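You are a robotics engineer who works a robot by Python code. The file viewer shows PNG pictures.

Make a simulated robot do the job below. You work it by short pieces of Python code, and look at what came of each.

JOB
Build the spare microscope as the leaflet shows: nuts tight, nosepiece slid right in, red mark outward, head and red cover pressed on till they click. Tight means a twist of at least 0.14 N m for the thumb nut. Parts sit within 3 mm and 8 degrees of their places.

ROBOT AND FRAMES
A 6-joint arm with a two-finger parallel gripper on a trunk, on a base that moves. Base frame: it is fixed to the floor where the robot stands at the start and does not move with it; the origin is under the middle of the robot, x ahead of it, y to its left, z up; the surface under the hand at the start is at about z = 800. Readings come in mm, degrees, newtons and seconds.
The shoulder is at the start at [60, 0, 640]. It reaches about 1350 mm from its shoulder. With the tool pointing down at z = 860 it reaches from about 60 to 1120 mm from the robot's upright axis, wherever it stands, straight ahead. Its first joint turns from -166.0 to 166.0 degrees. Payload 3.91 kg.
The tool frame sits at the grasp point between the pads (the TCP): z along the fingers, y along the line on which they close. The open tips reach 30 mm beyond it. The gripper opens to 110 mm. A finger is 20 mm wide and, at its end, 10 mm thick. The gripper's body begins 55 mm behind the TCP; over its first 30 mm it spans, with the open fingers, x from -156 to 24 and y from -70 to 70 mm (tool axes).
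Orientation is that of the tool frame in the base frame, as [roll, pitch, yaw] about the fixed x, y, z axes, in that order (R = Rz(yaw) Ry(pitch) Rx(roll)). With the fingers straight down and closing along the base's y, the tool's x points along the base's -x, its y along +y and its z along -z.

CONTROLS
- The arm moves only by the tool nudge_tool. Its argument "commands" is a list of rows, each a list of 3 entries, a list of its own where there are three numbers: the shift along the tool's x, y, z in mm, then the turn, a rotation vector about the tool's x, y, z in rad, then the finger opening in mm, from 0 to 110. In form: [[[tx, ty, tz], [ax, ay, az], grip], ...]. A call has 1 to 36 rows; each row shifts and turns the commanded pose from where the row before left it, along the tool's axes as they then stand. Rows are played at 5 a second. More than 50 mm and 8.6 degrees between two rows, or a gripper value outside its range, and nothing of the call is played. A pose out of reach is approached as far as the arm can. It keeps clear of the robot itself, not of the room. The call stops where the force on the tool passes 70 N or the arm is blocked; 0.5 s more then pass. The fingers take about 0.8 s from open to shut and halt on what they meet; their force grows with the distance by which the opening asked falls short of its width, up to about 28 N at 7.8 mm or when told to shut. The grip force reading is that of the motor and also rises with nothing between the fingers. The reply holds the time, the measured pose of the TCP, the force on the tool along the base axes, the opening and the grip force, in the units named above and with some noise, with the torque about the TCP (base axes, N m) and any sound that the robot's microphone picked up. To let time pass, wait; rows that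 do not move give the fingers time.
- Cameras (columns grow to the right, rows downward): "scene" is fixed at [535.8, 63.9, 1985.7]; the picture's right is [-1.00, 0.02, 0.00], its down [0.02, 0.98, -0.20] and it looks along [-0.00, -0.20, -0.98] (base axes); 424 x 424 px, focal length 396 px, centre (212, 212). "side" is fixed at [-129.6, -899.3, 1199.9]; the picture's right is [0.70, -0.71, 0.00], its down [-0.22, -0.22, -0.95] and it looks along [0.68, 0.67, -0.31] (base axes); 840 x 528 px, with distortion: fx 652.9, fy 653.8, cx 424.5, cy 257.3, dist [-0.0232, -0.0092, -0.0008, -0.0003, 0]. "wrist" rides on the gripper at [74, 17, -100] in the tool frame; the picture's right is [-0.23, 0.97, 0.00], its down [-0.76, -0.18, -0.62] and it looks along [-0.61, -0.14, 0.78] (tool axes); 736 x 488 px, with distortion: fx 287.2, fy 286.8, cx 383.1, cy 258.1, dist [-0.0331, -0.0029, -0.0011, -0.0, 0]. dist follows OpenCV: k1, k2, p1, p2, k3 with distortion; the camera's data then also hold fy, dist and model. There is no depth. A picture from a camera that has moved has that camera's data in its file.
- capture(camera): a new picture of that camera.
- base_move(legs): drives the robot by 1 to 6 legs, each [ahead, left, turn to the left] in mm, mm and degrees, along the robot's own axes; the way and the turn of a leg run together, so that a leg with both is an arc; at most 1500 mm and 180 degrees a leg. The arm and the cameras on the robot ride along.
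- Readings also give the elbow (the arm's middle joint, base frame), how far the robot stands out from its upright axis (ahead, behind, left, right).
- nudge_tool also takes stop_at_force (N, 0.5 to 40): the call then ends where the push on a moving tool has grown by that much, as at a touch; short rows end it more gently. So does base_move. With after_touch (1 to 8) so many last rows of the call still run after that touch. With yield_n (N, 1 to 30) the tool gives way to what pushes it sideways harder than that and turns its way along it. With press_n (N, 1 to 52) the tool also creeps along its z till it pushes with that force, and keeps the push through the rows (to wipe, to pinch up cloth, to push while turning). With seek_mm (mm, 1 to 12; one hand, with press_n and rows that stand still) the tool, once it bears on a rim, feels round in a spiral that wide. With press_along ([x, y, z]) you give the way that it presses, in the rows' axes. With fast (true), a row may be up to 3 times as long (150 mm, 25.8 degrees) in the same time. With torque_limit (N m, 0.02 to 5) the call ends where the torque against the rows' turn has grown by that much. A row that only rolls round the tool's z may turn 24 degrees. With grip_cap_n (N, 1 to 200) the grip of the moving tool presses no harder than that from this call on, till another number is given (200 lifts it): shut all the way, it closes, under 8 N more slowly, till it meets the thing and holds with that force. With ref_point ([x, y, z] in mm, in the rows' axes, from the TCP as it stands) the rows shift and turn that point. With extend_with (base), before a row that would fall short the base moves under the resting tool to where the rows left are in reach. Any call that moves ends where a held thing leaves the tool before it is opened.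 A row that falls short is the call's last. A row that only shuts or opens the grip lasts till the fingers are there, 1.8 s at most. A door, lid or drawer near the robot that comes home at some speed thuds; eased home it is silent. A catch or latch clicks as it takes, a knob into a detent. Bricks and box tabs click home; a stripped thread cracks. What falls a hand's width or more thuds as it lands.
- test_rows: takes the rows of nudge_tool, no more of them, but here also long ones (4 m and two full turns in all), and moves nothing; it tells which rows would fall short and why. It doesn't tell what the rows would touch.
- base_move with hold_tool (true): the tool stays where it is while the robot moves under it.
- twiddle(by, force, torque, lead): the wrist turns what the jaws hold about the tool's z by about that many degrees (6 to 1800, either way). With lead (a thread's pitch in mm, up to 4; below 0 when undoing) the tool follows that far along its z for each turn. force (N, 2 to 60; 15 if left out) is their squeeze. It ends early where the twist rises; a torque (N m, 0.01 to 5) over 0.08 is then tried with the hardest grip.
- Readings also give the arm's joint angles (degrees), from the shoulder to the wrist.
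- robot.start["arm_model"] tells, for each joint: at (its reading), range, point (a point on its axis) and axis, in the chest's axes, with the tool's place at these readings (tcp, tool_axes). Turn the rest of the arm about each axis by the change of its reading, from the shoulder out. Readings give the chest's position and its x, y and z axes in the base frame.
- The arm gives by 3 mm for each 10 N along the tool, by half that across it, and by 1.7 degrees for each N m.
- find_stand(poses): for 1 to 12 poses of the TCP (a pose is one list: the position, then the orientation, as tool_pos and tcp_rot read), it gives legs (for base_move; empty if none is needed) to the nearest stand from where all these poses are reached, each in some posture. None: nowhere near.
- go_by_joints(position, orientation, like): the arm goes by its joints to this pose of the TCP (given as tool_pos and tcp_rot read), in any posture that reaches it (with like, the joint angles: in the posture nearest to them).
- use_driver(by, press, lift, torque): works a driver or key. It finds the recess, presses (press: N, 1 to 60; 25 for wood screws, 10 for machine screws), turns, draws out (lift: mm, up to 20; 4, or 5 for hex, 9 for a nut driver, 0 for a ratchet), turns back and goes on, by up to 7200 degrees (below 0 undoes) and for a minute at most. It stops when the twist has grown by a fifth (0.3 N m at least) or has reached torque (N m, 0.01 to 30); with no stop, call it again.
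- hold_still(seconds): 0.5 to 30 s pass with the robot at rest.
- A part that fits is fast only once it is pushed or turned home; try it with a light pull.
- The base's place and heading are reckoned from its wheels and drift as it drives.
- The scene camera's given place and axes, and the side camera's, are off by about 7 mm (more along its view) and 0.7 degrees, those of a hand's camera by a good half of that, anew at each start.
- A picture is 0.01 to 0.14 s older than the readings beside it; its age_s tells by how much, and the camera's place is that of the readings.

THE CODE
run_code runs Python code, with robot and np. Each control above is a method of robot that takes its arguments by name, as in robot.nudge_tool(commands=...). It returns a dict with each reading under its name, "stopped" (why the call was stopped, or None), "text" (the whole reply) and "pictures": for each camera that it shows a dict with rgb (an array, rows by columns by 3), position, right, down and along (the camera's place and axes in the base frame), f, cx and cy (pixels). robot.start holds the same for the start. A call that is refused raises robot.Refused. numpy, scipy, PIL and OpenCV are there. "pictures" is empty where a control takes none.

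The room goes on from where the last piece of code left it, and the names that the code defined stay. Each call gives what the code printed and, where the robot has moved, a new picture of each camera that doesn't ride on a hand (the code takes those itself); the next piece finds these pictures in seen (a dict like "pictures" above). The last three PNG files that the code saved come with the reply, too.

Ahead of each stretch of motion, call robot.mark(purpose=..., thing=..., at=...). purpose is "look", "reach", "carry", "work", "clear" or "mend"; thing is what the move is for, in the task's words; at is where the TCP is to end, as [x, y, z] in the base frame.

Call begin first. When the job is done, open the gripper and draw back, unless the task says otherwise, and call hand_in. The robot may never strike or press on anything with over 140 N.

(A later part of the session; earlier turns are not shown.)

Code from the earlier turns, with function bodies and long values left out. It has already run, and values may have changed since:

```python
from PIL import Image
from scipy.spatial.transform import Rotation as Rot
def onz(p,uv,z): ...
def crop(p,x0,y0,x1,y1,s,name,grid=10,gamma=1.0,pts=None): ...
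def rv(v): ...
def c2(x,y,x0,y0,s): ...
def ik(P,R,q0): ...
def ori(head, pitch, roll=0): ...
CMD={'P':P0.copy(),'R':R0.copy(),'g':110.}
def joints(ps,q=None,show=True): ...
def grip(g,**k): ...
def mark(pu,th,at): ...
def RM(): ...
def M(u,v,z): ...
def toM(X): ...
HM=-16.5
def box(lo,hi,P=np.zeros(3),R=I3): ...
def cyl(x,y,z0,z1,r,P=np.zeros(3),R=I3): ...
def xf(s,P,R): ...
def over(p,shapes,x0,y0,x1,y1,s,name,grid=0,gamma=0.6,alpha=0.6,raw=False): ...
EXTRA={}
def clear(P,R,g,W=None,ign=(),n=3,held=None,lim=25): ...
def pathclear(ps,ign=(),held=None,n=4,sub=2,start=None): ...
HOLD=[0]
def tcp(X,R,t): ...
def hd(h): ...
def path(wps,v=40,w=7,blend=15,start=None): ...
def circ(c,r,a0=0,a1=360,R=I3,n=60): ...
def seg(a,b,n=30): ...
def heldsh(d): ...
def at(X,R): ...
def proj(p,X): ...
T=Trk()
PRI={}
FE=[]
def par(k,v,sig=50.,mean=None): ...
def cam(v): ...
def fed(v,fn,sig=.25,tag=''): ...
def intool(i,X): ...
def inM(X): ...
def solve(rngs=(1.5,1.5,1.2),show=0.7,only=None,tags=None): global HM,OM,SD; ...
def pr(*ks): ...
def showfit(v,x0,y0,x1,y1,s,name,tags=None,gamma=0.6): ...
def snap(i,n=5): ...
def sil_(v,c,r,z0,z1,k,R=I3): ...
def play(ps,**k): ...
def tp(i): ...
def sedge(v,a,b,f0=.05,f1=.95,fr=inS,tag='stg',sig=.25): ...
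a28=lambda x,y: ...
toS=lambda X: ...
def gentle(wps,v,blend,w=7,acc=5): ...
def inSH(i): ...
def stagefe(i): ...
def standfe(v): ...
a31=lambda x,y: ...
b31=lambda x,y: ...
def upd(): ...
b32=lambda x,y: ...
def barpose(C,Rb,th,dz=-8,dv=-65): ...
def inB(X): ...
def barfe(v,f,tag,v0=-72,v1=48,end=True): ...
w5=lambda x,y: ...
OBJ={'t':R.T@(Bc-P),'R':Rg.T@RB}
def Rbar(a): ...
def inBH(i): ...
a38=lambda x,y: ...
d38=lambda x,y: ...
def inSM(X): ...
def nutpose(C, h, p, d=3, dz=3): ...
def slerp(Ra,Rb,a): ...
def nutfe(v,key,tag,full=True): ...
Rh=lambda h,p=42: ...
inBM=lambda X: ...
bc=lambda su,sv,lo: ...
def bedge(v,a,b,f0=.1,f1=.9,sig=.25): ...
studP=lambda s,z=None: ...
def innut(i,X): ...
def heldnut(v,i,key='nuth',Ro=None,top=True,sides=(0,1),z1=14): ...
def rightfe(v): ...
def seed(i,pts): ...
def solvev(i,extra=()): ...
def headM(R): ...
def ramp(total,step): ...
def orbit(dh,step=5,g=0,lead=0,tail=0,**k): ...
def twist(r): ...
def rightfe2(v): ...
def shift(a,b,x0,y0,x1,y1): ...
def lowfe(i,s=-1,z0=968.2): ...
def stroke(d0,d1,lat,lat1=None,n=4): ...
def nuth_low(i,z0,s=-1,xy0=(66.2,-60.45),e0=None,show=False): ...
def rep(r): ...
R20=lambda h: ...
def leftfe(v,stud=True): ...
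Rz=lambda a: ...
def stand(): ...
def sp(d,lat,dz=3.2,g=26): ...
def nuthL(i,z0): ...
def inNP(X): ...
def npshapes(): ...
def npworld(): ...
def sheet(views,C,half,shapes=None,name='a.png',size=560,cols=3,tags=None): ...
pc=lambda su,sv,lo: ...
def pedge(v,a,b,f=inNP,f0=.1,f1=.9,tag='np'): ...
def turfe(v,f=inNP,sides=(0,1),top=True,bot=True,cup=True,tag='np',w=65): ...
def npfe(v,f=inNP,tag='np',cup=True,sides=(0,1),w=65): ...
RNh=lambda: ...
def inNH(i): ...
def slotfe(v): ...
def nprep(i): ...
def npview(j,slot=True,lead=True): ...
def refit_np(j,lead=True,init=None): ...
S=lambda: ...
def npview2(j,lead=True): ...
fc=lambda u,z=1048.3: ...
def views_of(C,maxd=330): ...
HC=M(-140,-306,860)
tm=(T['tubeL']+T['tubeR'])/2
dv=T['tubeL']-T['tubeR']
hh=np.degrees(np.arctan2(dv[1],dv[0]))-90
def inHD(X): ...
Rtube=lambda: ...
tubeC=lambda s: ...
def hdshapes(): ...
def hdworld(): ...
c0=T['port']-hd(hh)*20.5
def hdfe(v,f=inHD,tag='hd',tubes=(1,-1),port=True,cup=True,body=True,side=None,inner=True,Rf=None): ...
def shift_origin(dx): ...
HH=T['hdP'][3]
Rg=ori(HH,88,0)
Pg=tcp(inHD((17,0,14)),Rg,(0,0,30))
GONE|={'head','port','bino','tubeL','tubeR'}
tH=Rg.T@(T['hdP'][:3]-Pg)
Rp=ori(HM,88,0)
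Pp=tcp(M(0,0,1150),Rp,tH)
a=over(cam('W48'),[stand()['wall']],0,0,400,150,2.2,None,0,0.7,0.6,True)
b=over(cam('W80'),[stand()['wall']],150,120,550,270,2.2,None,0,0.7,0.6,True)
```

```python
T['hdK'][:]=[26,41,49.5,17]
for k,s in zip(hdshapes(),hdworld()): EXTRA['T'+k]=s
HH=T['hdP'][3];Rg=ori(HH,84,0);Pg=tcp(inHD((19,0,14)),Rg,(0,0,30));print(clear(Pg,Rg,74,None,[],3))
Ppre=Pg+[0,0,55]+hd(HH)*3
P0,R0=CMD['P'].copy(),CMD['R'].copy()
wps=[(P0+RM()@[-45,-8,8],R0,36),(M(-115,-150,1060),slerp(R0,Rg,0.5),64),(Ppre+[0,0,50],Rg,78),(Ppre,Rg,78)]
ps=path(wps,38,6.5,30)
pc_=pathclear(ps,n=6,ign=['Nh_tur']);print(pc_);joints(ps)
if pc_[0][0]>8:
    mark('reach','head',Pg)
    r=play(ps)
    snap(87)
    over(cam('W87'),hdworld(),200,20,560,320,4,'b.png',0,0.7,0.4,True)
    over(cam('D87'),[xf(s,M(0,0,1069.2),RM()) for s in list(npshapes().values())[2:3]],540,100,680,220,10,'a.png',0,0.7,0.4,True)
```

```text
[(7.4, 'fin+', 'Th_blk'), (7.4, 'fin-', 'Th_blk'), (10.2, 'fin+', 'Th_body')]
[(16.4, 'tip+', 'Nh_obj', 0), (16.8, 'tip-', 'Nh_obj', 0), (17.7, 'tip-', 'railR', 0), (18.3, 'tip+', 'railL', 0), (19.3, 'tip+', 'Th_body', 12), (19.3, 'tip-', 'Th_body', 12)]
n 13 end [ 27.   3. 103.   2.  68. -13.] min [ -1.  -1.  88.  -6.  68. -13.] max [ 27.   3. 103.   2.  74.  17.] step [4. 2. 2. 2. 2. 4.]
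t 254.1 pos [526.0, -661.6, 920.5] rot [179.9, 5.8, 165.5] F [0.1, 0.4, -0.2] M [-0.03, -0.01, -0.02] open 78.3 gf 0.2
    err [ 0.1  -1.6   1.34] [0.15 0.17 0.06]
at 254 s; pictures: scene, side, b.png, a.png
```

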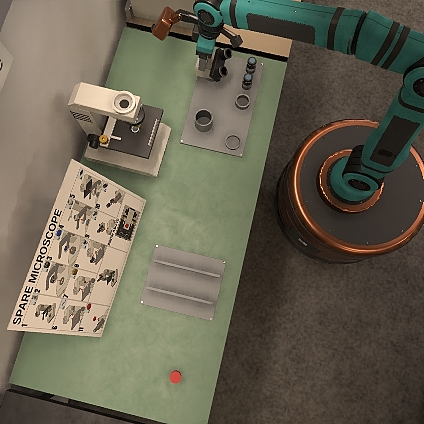

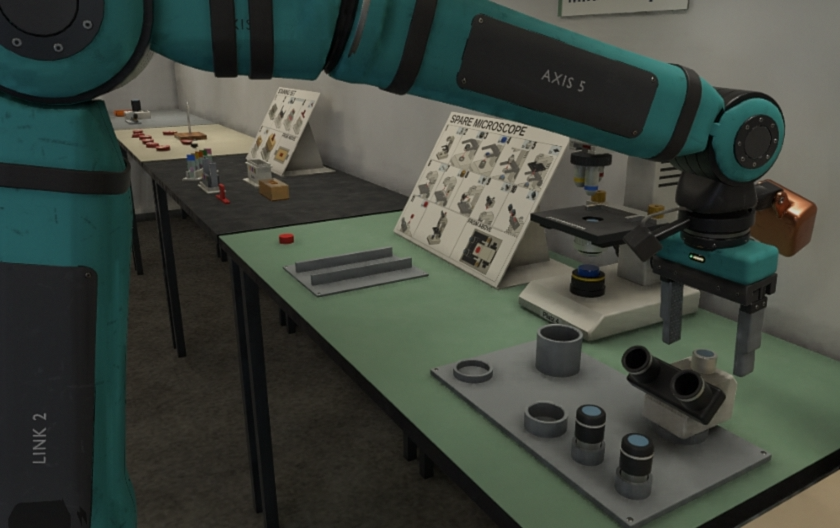

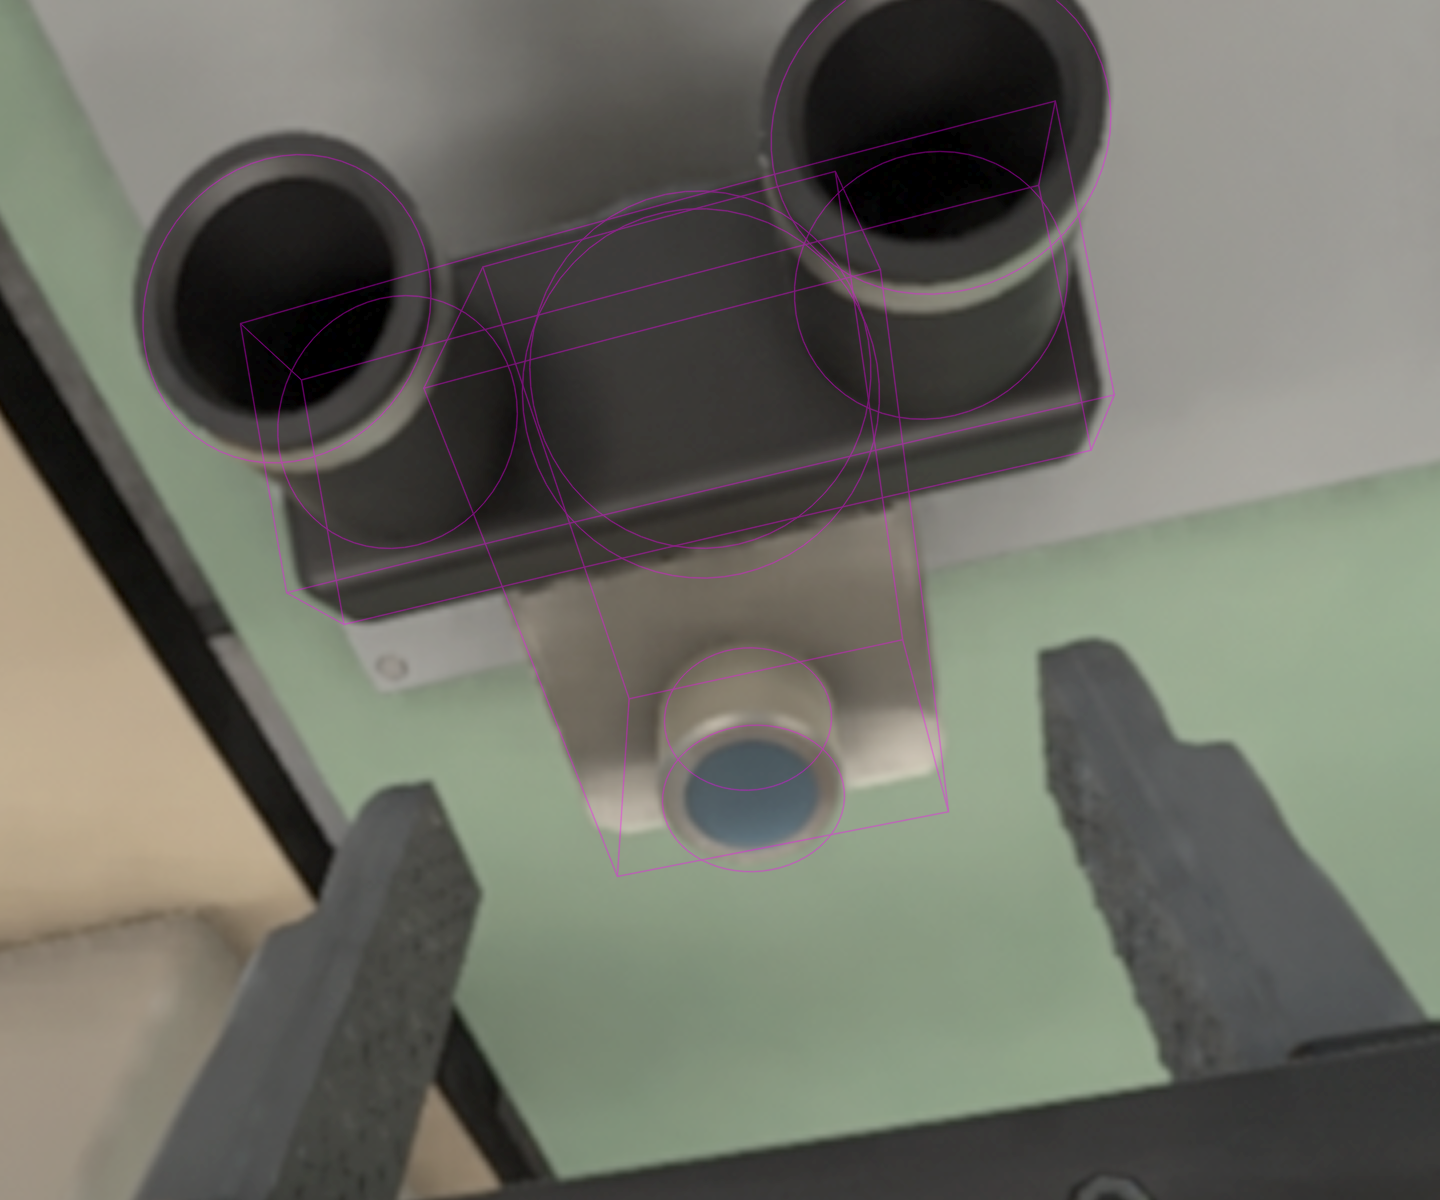

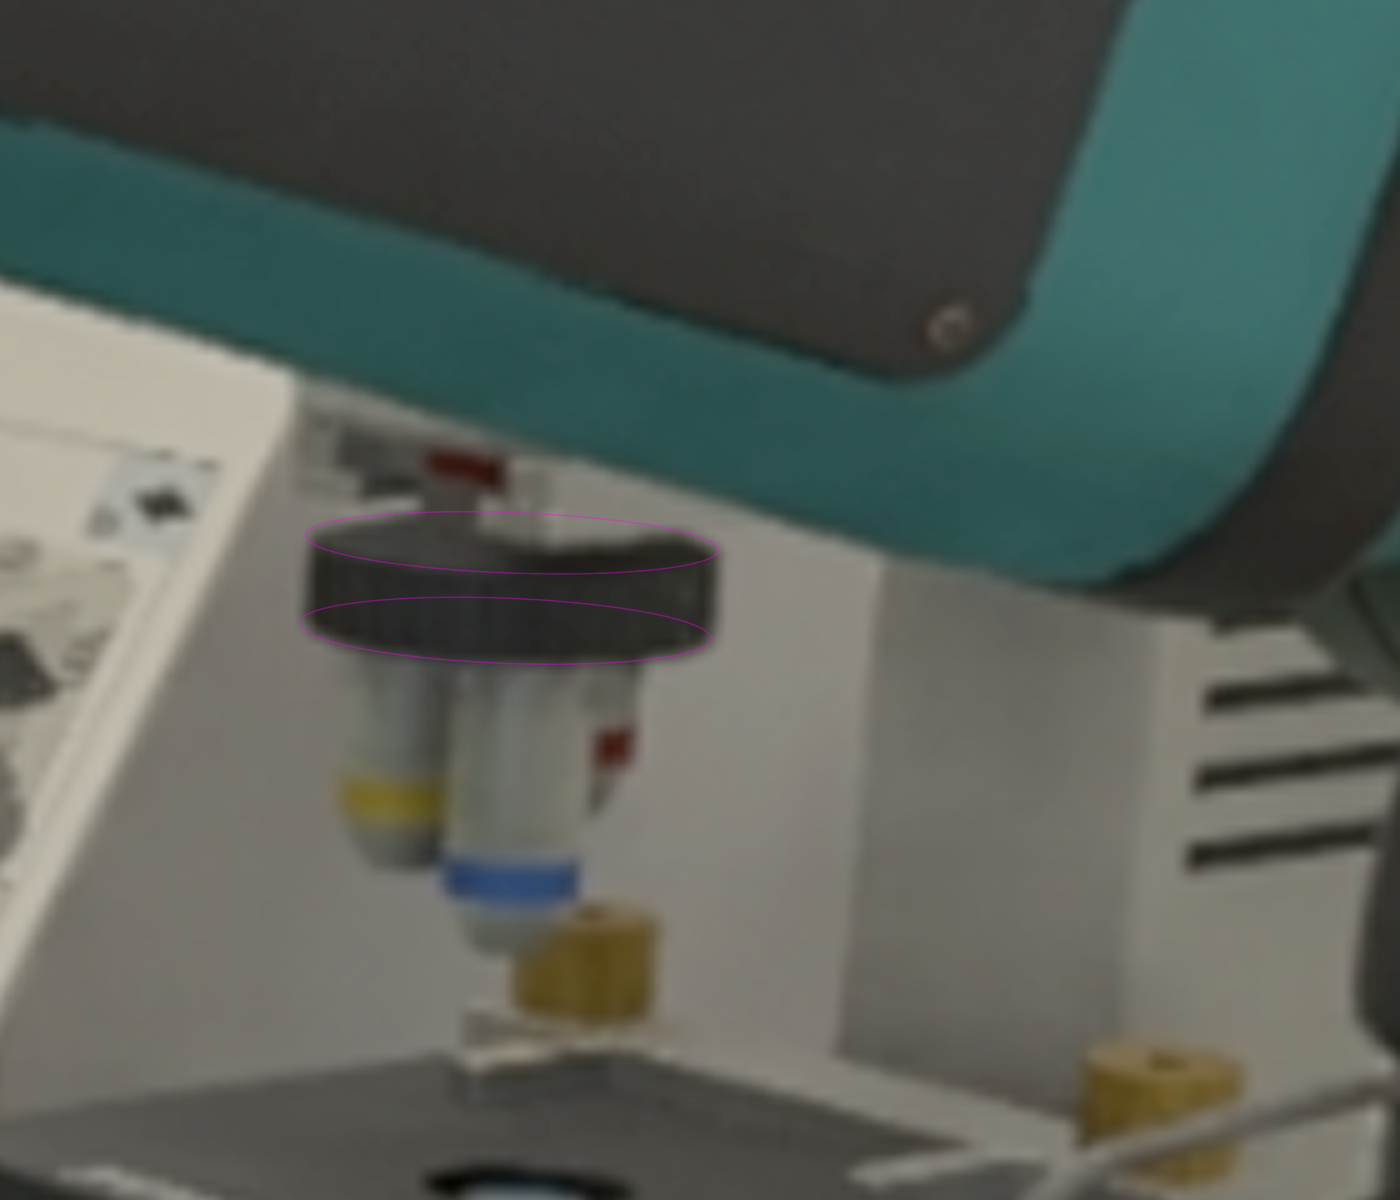

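```python
par('hdL',[8.9],1)
def hdtop(v,f=inHD,tag='hd',tubes=(1,-1),port=True):
    b,q,t=(lambda:T['hdB']),(lambda:T['hdQ']),(lambda:T['hdT'])
    for s in tubes:
        fed(v,lambda s=s:f(circ(tubeC(s),t()[5],R=Rtube())),.2,tag=tag);fed(v,lambda s=s:f(circ(tubeC(s),t()[4],120,240,R=Rtube())),.3,tag=tag)
    if port: fed(v,lambda:f(circ((q()[0],0,q()[1]),T['hdL'][0])),.2,tag=tag)
    for s in(1,-1): fed(v,lambda s=s:f(seg((12,s*b()[2],b()[3]-0.7),(36,s*b()[2],b()[3]-0.7))),.4,tag=tag)
seed(87,[(lambda:inHD(tubeC(-1)),c2(283,296,200,20,4)),(lambda:inHD(tubeC(1)),c2(932,116,200,20,4)),(lambda:inHD((T['hdQ'][0],0,T['hdQ'][1])),c2(751,794,200,20,4))])
hdtop('W87');solve((2.5,2,1.5,1.2),only=['hdP','hdB','hdQ','hdT','hdL','e87'],tags='hd');pr('hdP','hdB','hdQ','hdT','hdL','e87')
CMD['P'],CMD['R']=tp(87)
HH=T['hdP'][3];Rg=ori(HH,84,0);Pg=tcp(inHD((18,0,14)),Rg,(0,0,30))
over(cam('W87'),hdworld(),200,20,560,320,3.5,'b.png',0,0.7,0.4,True)
r=play(gentle([(Pg,Rg,70)],14,10),stop_at_force=7)
snap(88,4)
tp(88);T['e88'][:]=T['e87']
over(cam('W88'),hdworld(),100,0,660,340,2.8,'a.png',0,0.7,0.4,True)
```

```text
[('D86', 'hd', 0.9), ('W87', 'hd', 1.0), ('W87', 'hd', 1.0)]
hdP [ 504.57 -653.56  820.72  -14.82] +- [0.11 0.06 0.05 0.05]
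hdB [-28.33  49.08  26.89  54.98  28.98] +- [0.12 0.18 0.07 0.57 0.05]
hdQ [25.73 72.16 12.1 ] +- [0.12 0.11 0.04]
hdT [-43.3   70.14  31.91  46.29  15.31  11.68] +- [0.12 0.07 0.04 0.2  0.03 0.03]
hdL [8.93] +- [0.07]
e87 [ 1.05 -0.24  0.31 -0.03  0.05 -0.09] +- [0.08 0.08 0.17 0.12 0.11 0.09]
t 257.1 pos [520.2, -659.5, 863.4] rot [-179.6, 5.9, 165.4] F [0.8, -0.5, 0.3] M [-0.02, 0.0, -0.04] open 70.0 gf 0.1
    err [-1.83 -0.47 -0.76] [-0.36  0.2  -0.06]
at 257 s; pictures: scene, side, b.png, a.png
```

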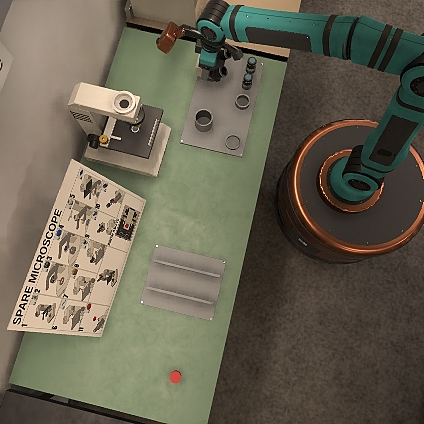

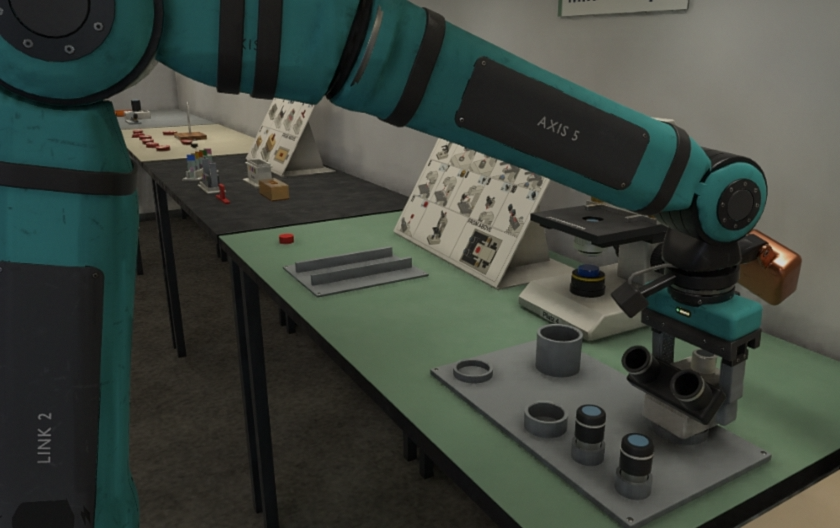

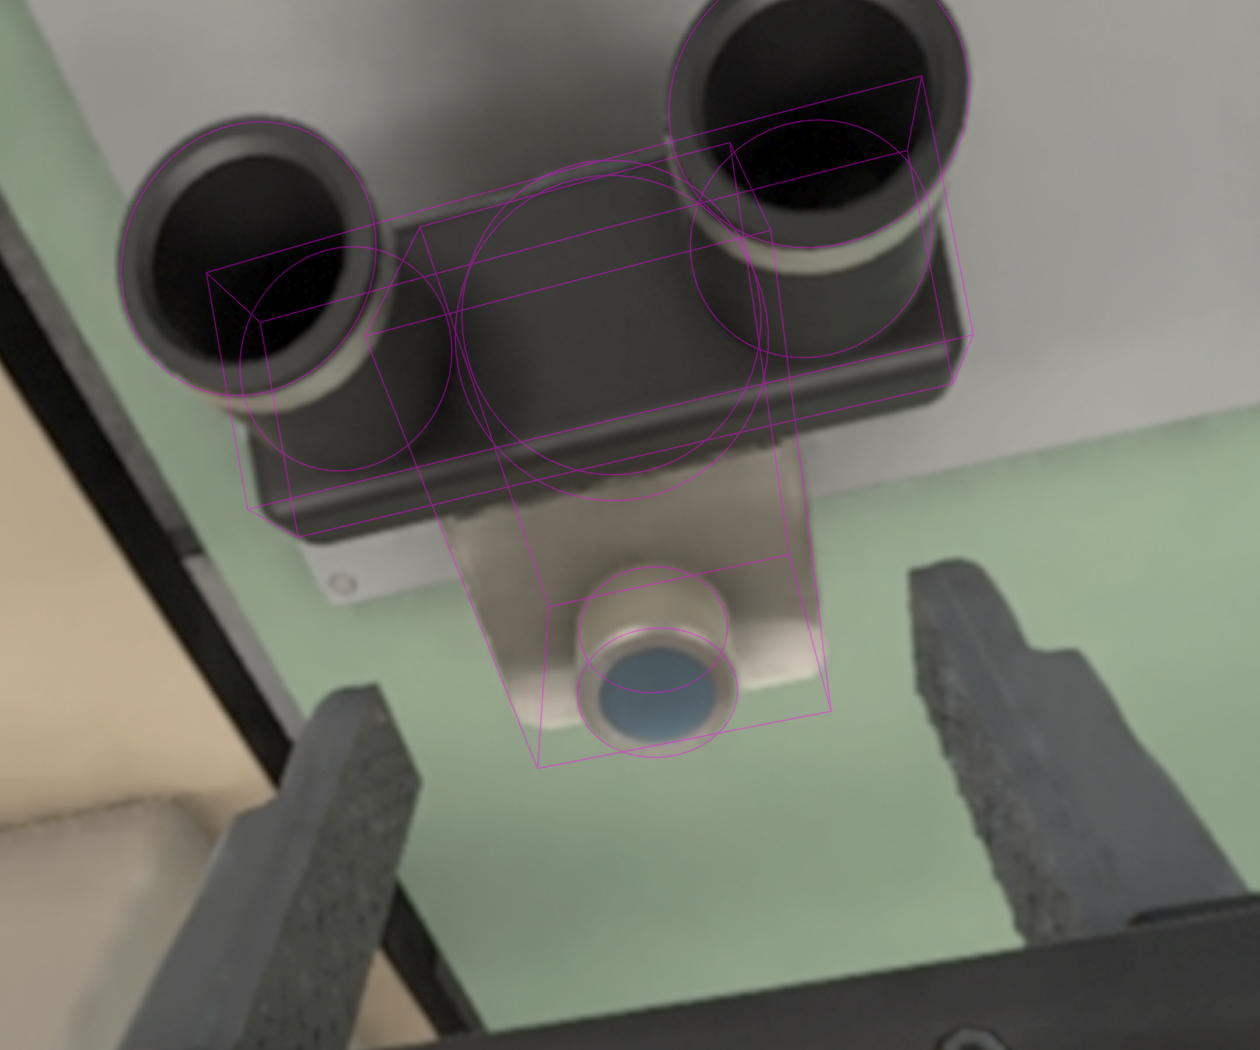

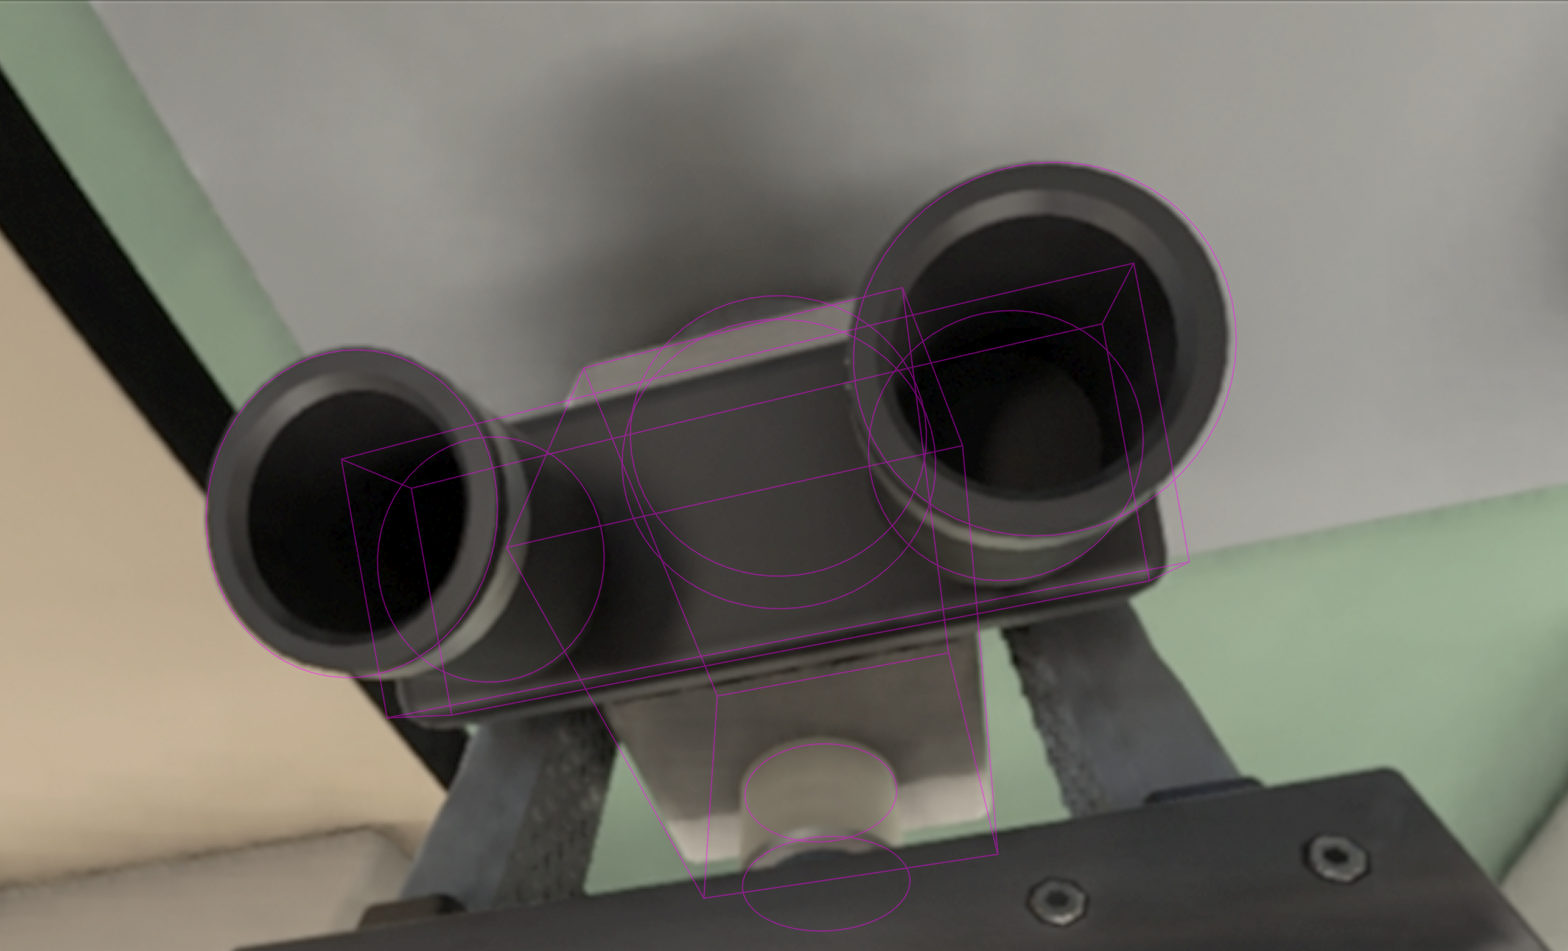

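```python
par('hdC',[1.5],1)
def hdtop(v,f=inHD,tag='hd',tubes=(1,-1),port=True,sides=True,front=False):
    b,q,t=(lambda:T['hdB']),(lambda:T['hdQ']),(lambda:T['hdT'])
    for s in tubes:
        fed(v,lambda s=s:f(circ(tubeC(s)-Rtube()[:,2]*T['hdC'][0],t()[5],R=Rtube())),.15,tag=tag);fed(v,lambda s=s:f(circ(tubeC(s),t()[4],120,240,R=Rtube())),.3,tag=tag)
    if port: fed(v,lambda:f(circ((q()[0],0,q()[1]),T['hdL'][0])),.2,tag=tag)
    else:
        for k in(0,1): fed(v,lambda k=k:sil_(v,f((q()[0],0,0)),q()[2],q()[1]-9,q()[1]-5,k),tag=tag)
    if sides:
        for s in(1,-1): fed(v,lambda s=s:f(seg((24,s*b()[2],b()[3]-0.7),(38,s*b()[2],b()[3]-0.7))),.4,tag=tag)
    if front: fed(v,lambda:f(seg((b()[0],-22,0),(b()[0],14,0))),.2,tag=tag)
FE[:]=[F for F in FE if not(F['v']=='W87' and F['tag']=='hd')]
# drop the inner circles of the far views, which had no chamfer depth
FE[:]=[F for F in FE if not(F['tag']=='hd' and F['sig']==.25 and len(F['fn']())==60)]
hdtop('W87');hdtop('W88',port=False,front=True)
for v,tb in (('D86',(1,-1)),('W77',(1,)),('W78',(1,)),('W1',(1,))):
    for s in tb: fed(v,lambda s=s:inHD(circ(tubeC(s)-Rtube()[:,2]*T['hdC'][0],T['hdT'][5],R=Rtube())),.26,tag='hd')
for v in('W20','W14','W2'): fed(v,lambda:inHD(circ(tubeC(-1),T['hdT'][4],-50,50,R=Rtube())),.3,tag='hd')
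solve((3,2.5,2,1.5,1.2),only=['hdP','hdB','hdQ','hdT','hdL','hdC','e87','e88'],tags='hd');pr('hdP','hdB','hdQ','hdT','hdC','e87','e88')
P,R=tp(88);HH=T['hdP'][3];Rg=ori(HH,84,0);Pg=tcp(inHD((17.5,0,14)),Rg,(0,0,30));print('off',(P-Pg)@RM(),np.degrees(Rot.from_matrix(R@Rg.T).as_rotvec())@RM())
showfit('W88',100,0,660,340,2.8,'a.png')
```

```text
[('D86', 'hd', 1.0)]
hdP [ 504.64 -653.62  820.73  -14.77] +- [0.11 0.06 0.05 0.04]
hdB [-28.47  49.01  26.89  54.55  28.99] +- [0.12 0.17 0.06 0.3  0.05]
hdQ [25.67 72.08 12.16] +- [0.12 0.11 0.03]
hdT [-43.54  70.26  31.7   46.16  15.35  11.68] +- [0.12 0.08 0.04 0.18 0.03 0.02]
hdC [0.99] +- [0.06]
e87 [ 1.51 -0.47 -0.49 -0.01  0.05 -0.04] +- [0.07 0.07 0.17 0.11 0.11 0.08]
e88 [ 1.04  0.08  1.07 -0.01 -0.16  0.15] +- [0.06 0.06 0.12 0.1  0.09 0.07]
off [-0.26 -0.21  0.57] [-0.3  -0.06  0.04]
at 257 s; pictures: a.png
```

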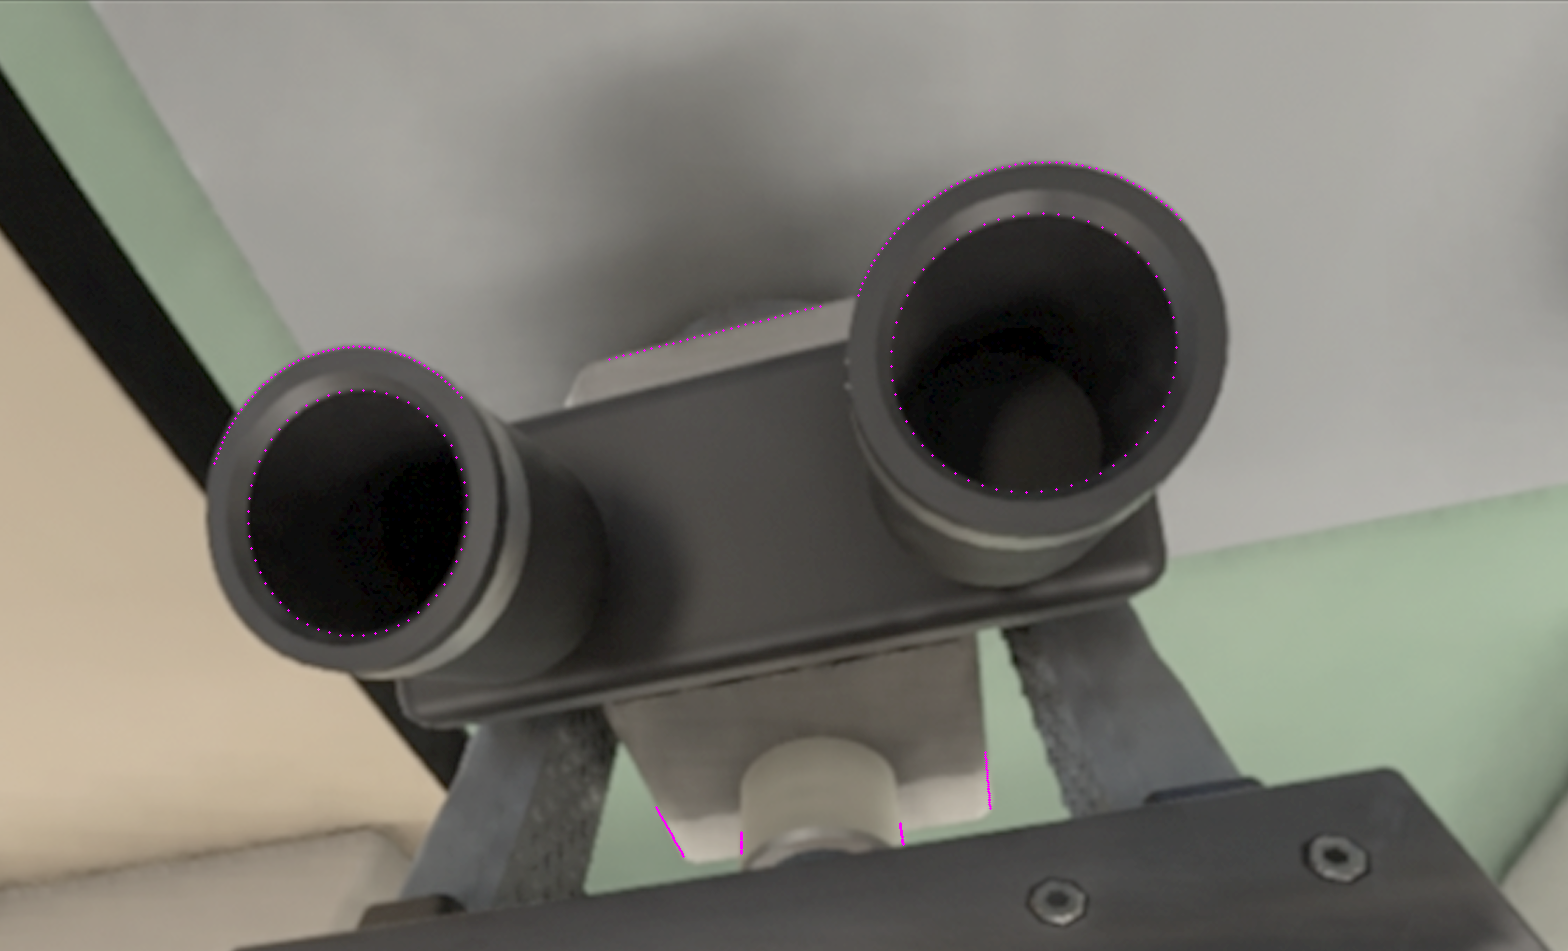

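```python
CMD['P'],CMD['R']=P,R
r=grip(0,grip_cap_n=200);HOLD[0]=54
for k in list(hdshapes()): EXTRA.pop('T'+k)
EXTRA['hcup']=cyl(*T['hdP'][:2],808,820.7,29)
RH0=R.T@rv([0,0,np.radians(HH)]);OBJ['t']=R.T@(T['hdP'][:3]-P);OBJ['R']=RH0.copy()
Rp=RM()@RH0.T
mark('carry','head',at(M(0,0,1111),Rp))
r=play(gentle([(P+[0,0,24],R,0)],7,5,acc=2),stop_at_force=16)
snap(89,4)
print(shift(W88,W89,380,50,560,210),shift(W88,W89,160,110,300,250))
crop(D89,620,320,760,450,9,'a.png',0,0.7)
```

```text
t 258.0 pos [520.5, -659.6, 863.6] rot [-179.7, 5.9, 165.4] F [2.1, 2.7, 1.0] M [0.01, -0.09, 0.0] open 55.9 gf 28.1
    ['mean force: [-0.44, 1.17, 1.04]']
    err [-0.82 -0.51 -1.13] [ 0.04  0.15 -0.14]
t 259.5 pos [522.5, -660.2, 886.3] rot [-179.9, 5.9, 165.5] F [-1.0, 1.0, -5.6] M [-0.01, -0.03, -0.01] open 55.9 gf 27.8
    err [ 1.18 -1.12 -2.43] [ 0.23  0.1  -0.02]
(array([-0.97,  0.25], dtype=float32), 0.994) (array([ 1.9, -0.4], dtype=float32), 0.799)
at 260 s; pictures: scene, side, a.png
```

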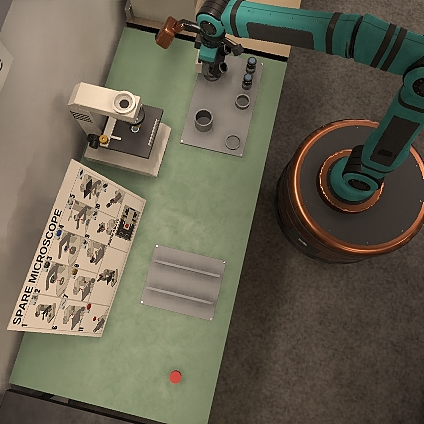

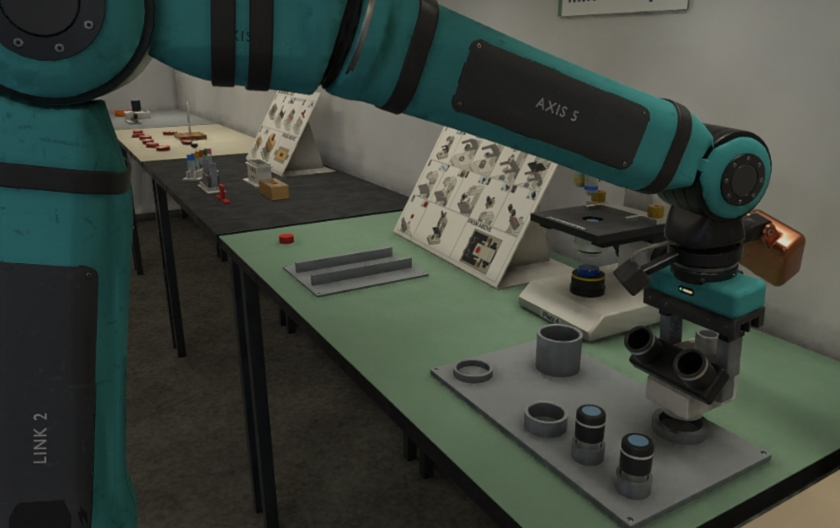

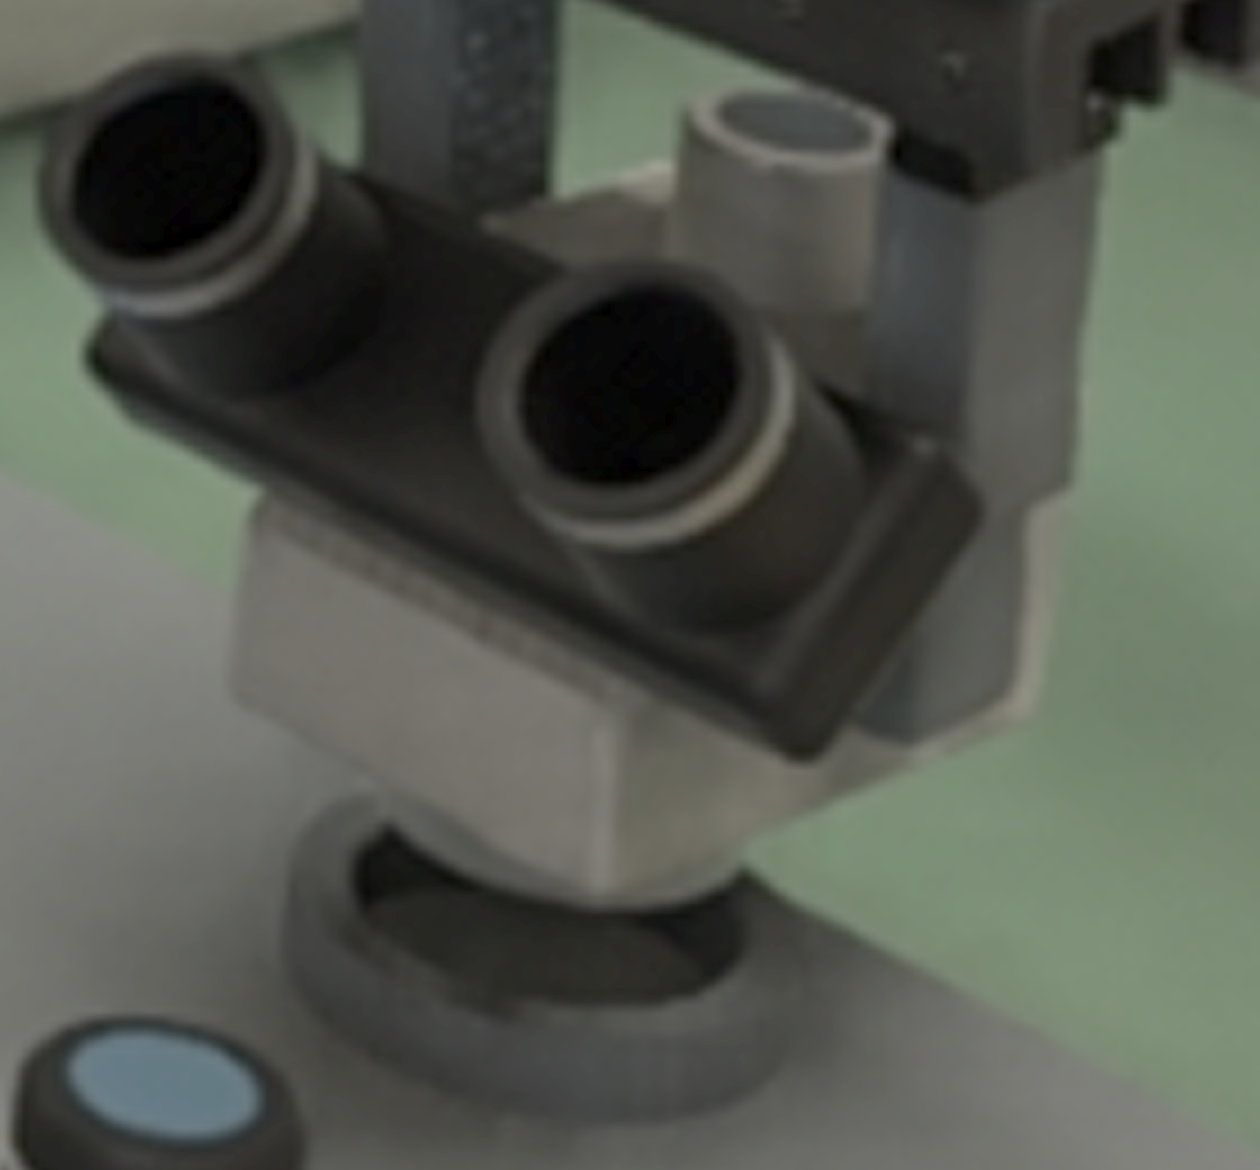

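```python
def hdheld():
    d=hdshapes();d['h_spig']=cyl(0,0,-11,0,21.7);d['h_body']=box((-28.5,-28.3,0),(49.5,28.3,54.5));return d
R0=CMD['R'].copy()
wps=[(at(M(-140,-295,930),R0),R0,0),(at(M(-90,-150,1120),Rp),Rp,0),(at(M(-12,-22,1148),Rp),Rp,0),(at(M(0,0,1130),Rp),Rp,0)]
ps=gentle(wps,30,35)
pc_=pathclear(ps,ign=['hcup','tray'],held=heldsh(hdheld()),n=6);print(pc_);joints(ps)
if pc_[0][0]>6:
    r=play(ps)
    snap(90)
    crop(W90,0,0,736,488,1.8,'a.png',0,0.7)
    P,R=tp(90);S_=stand()
    sh=[xf(s,P,R) for s in heldsh(hdheld()).values()]+[S_['ringH']]
    over(cam('D90'),sh,540,30,680,140,10,'c.png',10,0.7,0.3,True)
    print(shift(W89,W90,420,60,540,200))
```

```text
[(7.5, 'h_spig', 'ringH', 21), (18.5, 'h_body', 'ringH', 21), (20.0, 'h_spig', 'arm', 21)]
n 22 end [  2.  21.  52.  -2. 101.  14.] min [  2.   2.  52.  -2.  65. -13.] max [ 27.  21. 106.   1. 101.  14.] step [2. 3. 4. 0. 3. 2.]
t 265.1 pos [743.6, -403.8, 1171.0] rot [-179.7, 5.9, 164.5] F [-0.1, -0.5, -4.5] M [0.01, -0.06, -0.03] open 55.9 gf 27.9
    err [-0.49  0.09 -3.01] [0.04 0.15 0.24]
(array([0.29, 0.04], dtype=float32), 0.912)
at 265 s; pictures: scene, side, a.png, c.png
```

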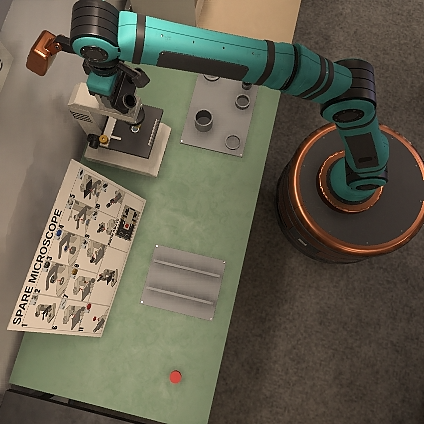

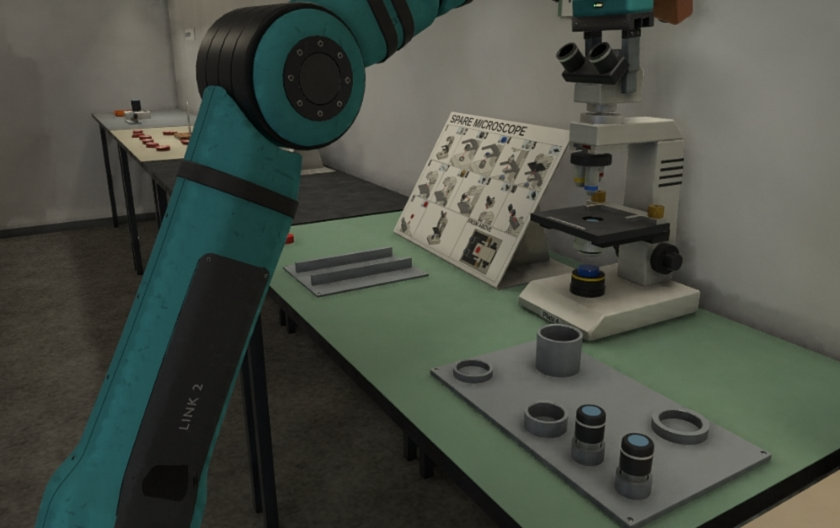

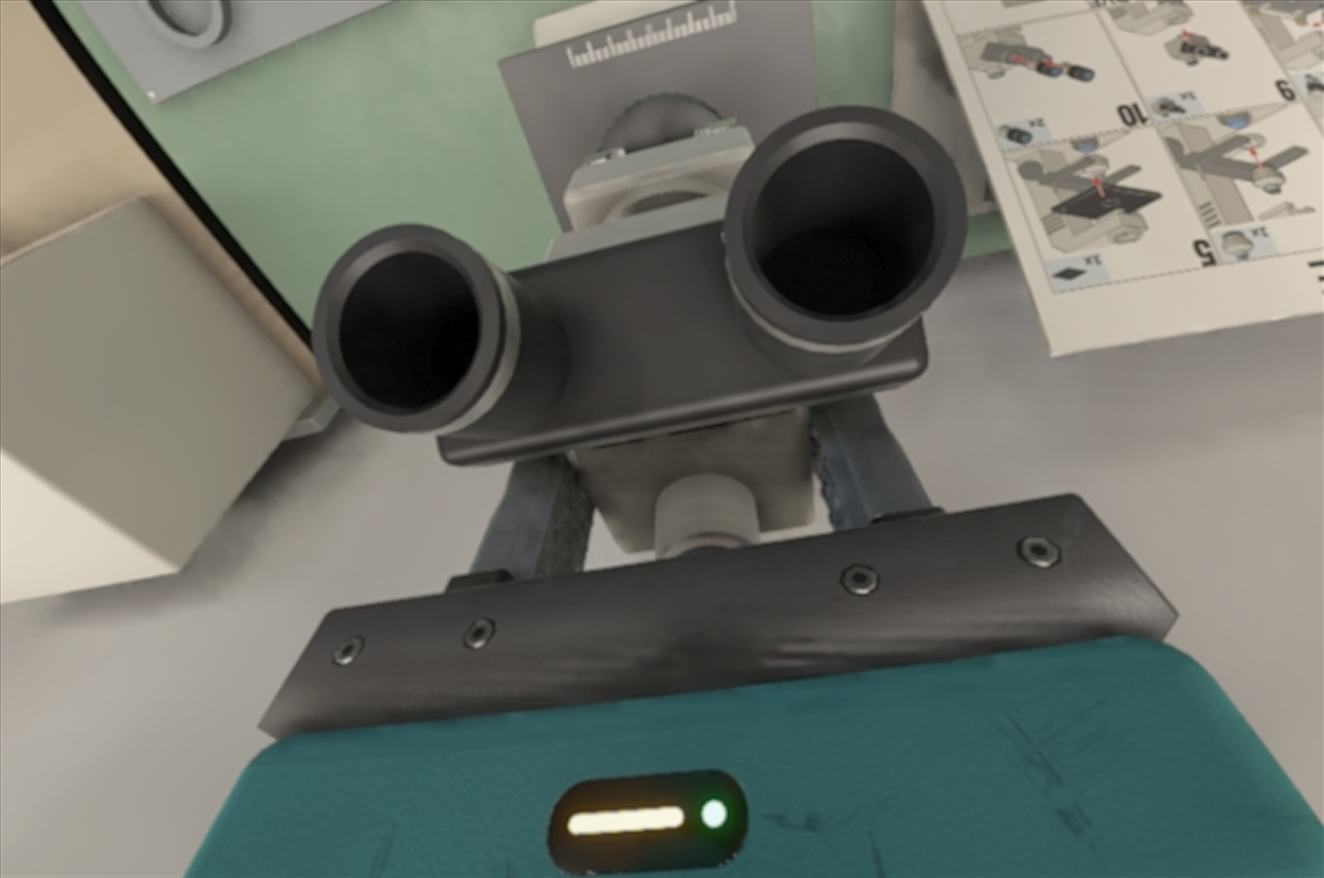

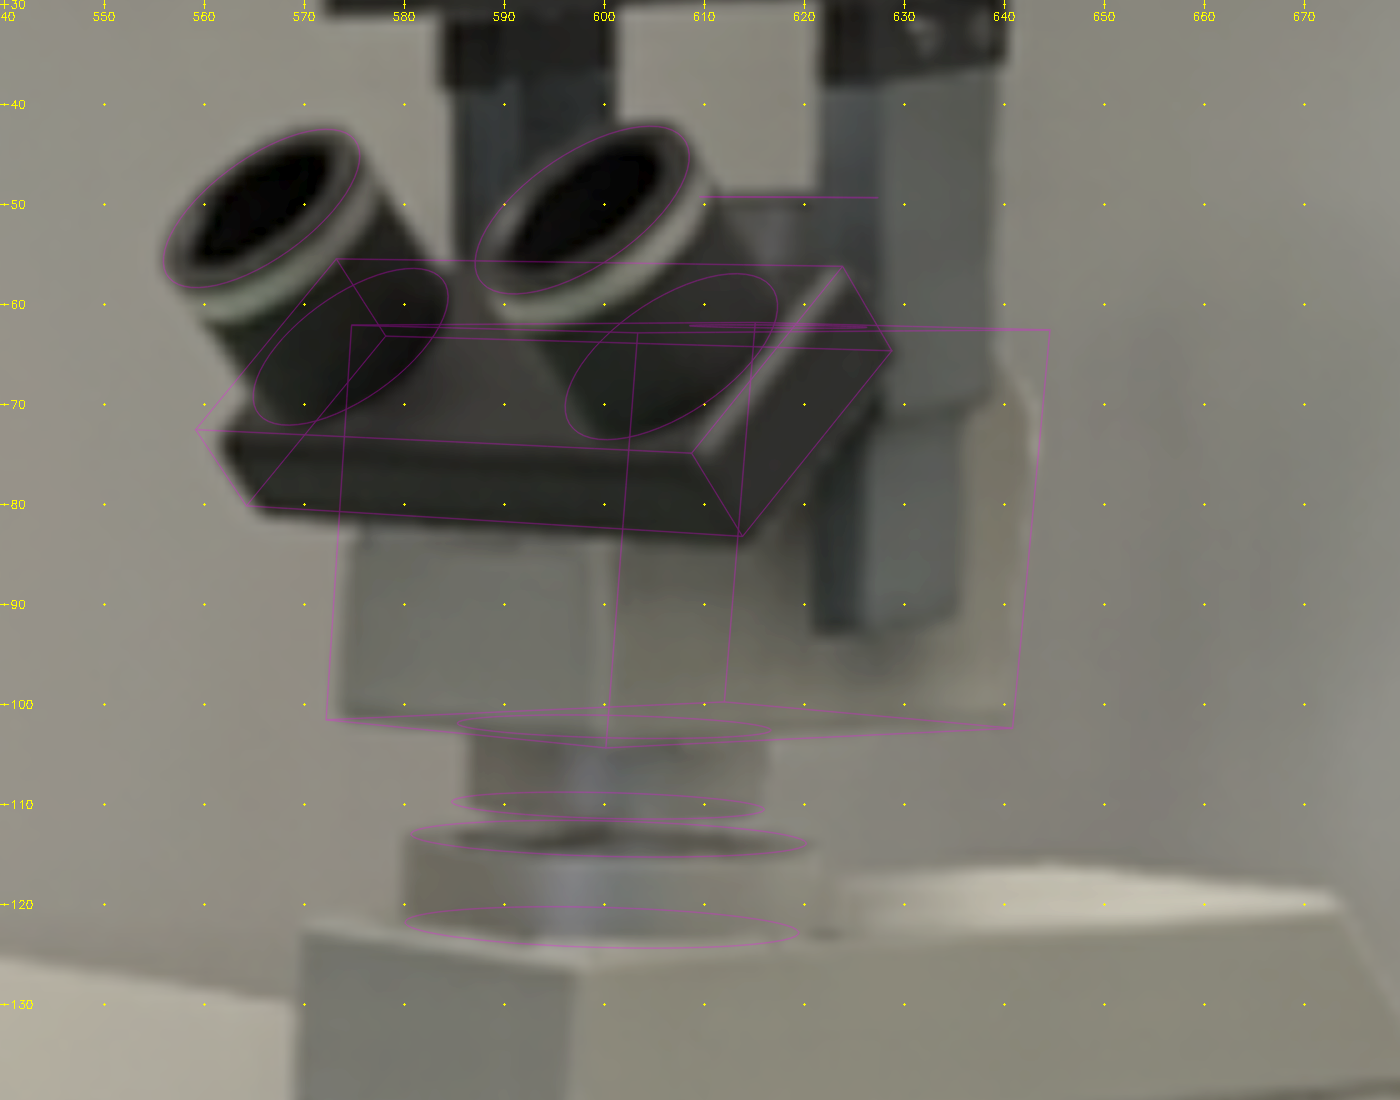

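```python
par('hdh',[*OBJ['t'],0,0,0],[.7,.7,.7,.4,.5,.4]);RHh=lambda:RH0@rv(np.radians(T['hdh'][3:]))
def inHH(i): return lambda X:intool(i,np.array(X,float)@RHh().T+T['hdh'][:3])
par('spg',[20.8,11.3],1);par('ringH',[29,1110.7,22],[.5,1,1])
f=inHH(90);hdtop('W90',f,'hdh',port=False,sides=False,front=False)
v='W90';sedge(v,(0,-1,0),(0,1,0),.05,.4,inSM,'stM');sedge(v,(0,-1,0),(1,-1,0),.03,.6,inSM,'stM');sedge(v,(0,1,0),(1,1,0),.12,.45,inSM,'stM')
solvev(90,['hdh'])
def hrep(i): f=inHH(i);print('spigot',toM(f((0,0,-11.3))),'origin',toM(f((0,0,0))),'rot',np.degrees(Rot.from_matrix(RM().T@tp(i)[1]@RHh()).as_rotvec()))
hrep(90)
for k in(0,1):
    fed('D90',lambda k=k:sil_('D90',inHH(90)((0,0,0)),T['spg'][0],-10,-3,k),.2,tag='hdh')
    for w in('D90','D85'): fed(w,lambda k=k,w=w:sil_(w,inM((0,0,0)),T['ringH'][0],1101,1109,k),.2,tag='ringH')
for s in(1,-1): fed('D90',lambda s=s:inHH(90)(circ(tubeC(s)-Rtube()[:,2]*T['hdC'][0],T['hdT'][5],R=Rtube())),.26,tag='hdh')
solvev(90,['hdh','spg','ringH']);hrep(90)
c=cam('W90')
pts=np.vstack([proj(c,F['fn']()) for F in FE if F['v']=='W90']+[proj(c,inM(circ((0,0,z),r_,120,240))) for z,r_ in((1110.7,29),(1110.7,22),(1099,29))]+[proj(c,inM(seg((-31.7,-28,1098.6),(-31.7,28,1098.6))))]+[proj(c,f(seg((T['hdB'][0],-22,0),(T['hdB'][0],14,0))))])
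crop(c,270,0,470,150,8,'a.png',0,0.8,pts);showfit('D90',560,90,640,135,18,'b.png')
print([(F['tag'],np.median(F['r']).round(2)) for F in FE if F['v']=='D90' and 'r' in F])
```

```text
[]
e90 [-0.05 -0.16  0.99  0.11  0.02  0.  ] +- [0.26 0.26 0.37 0.1  0.11 0.11]
hdh [18.74  0.19 42.95 -0.15  0.1   0.04] +- [0.21 0.07 0.12 0.06 0.17 0.03]
spigot [  -0.68   -0.53 1116.56] origin [  -0.62   -0.51 1127.86] rot [-0.12  0.31  0.21]
[]
e90 [ 0.02 -0.27  1.55  0.15  0.05 -0.01] +- [0.23 0.18 0.2  0.08 0.1  0.11]
hdh [18.34  0.07 42.75 -0.24 -0.23  0.01] +- [0.17 0.06 0.1  0.05 0.14 0.03]
spg [20.67 11.3 ] +- [0.11 1.  ]
ringH [  28.9 1110.7   22. ] +- [0.13 1.   1.  ]
spigot [  -0.17   -0.72 1117.38] origin [  -0.17   -0.68 1128.68] rot [-0.18  0.01  0.18]
[('hdh', np.float64(0.1)), ('ringH', np.float64(0.3)), ('hdh', np.float64(0.1)), ('ringH', np.float64(0.6)), ('hdh', np.float64(0.25)), ('hdh', np.float64(-0.1))]
at 265 s; pictures: a.png, b.png
```

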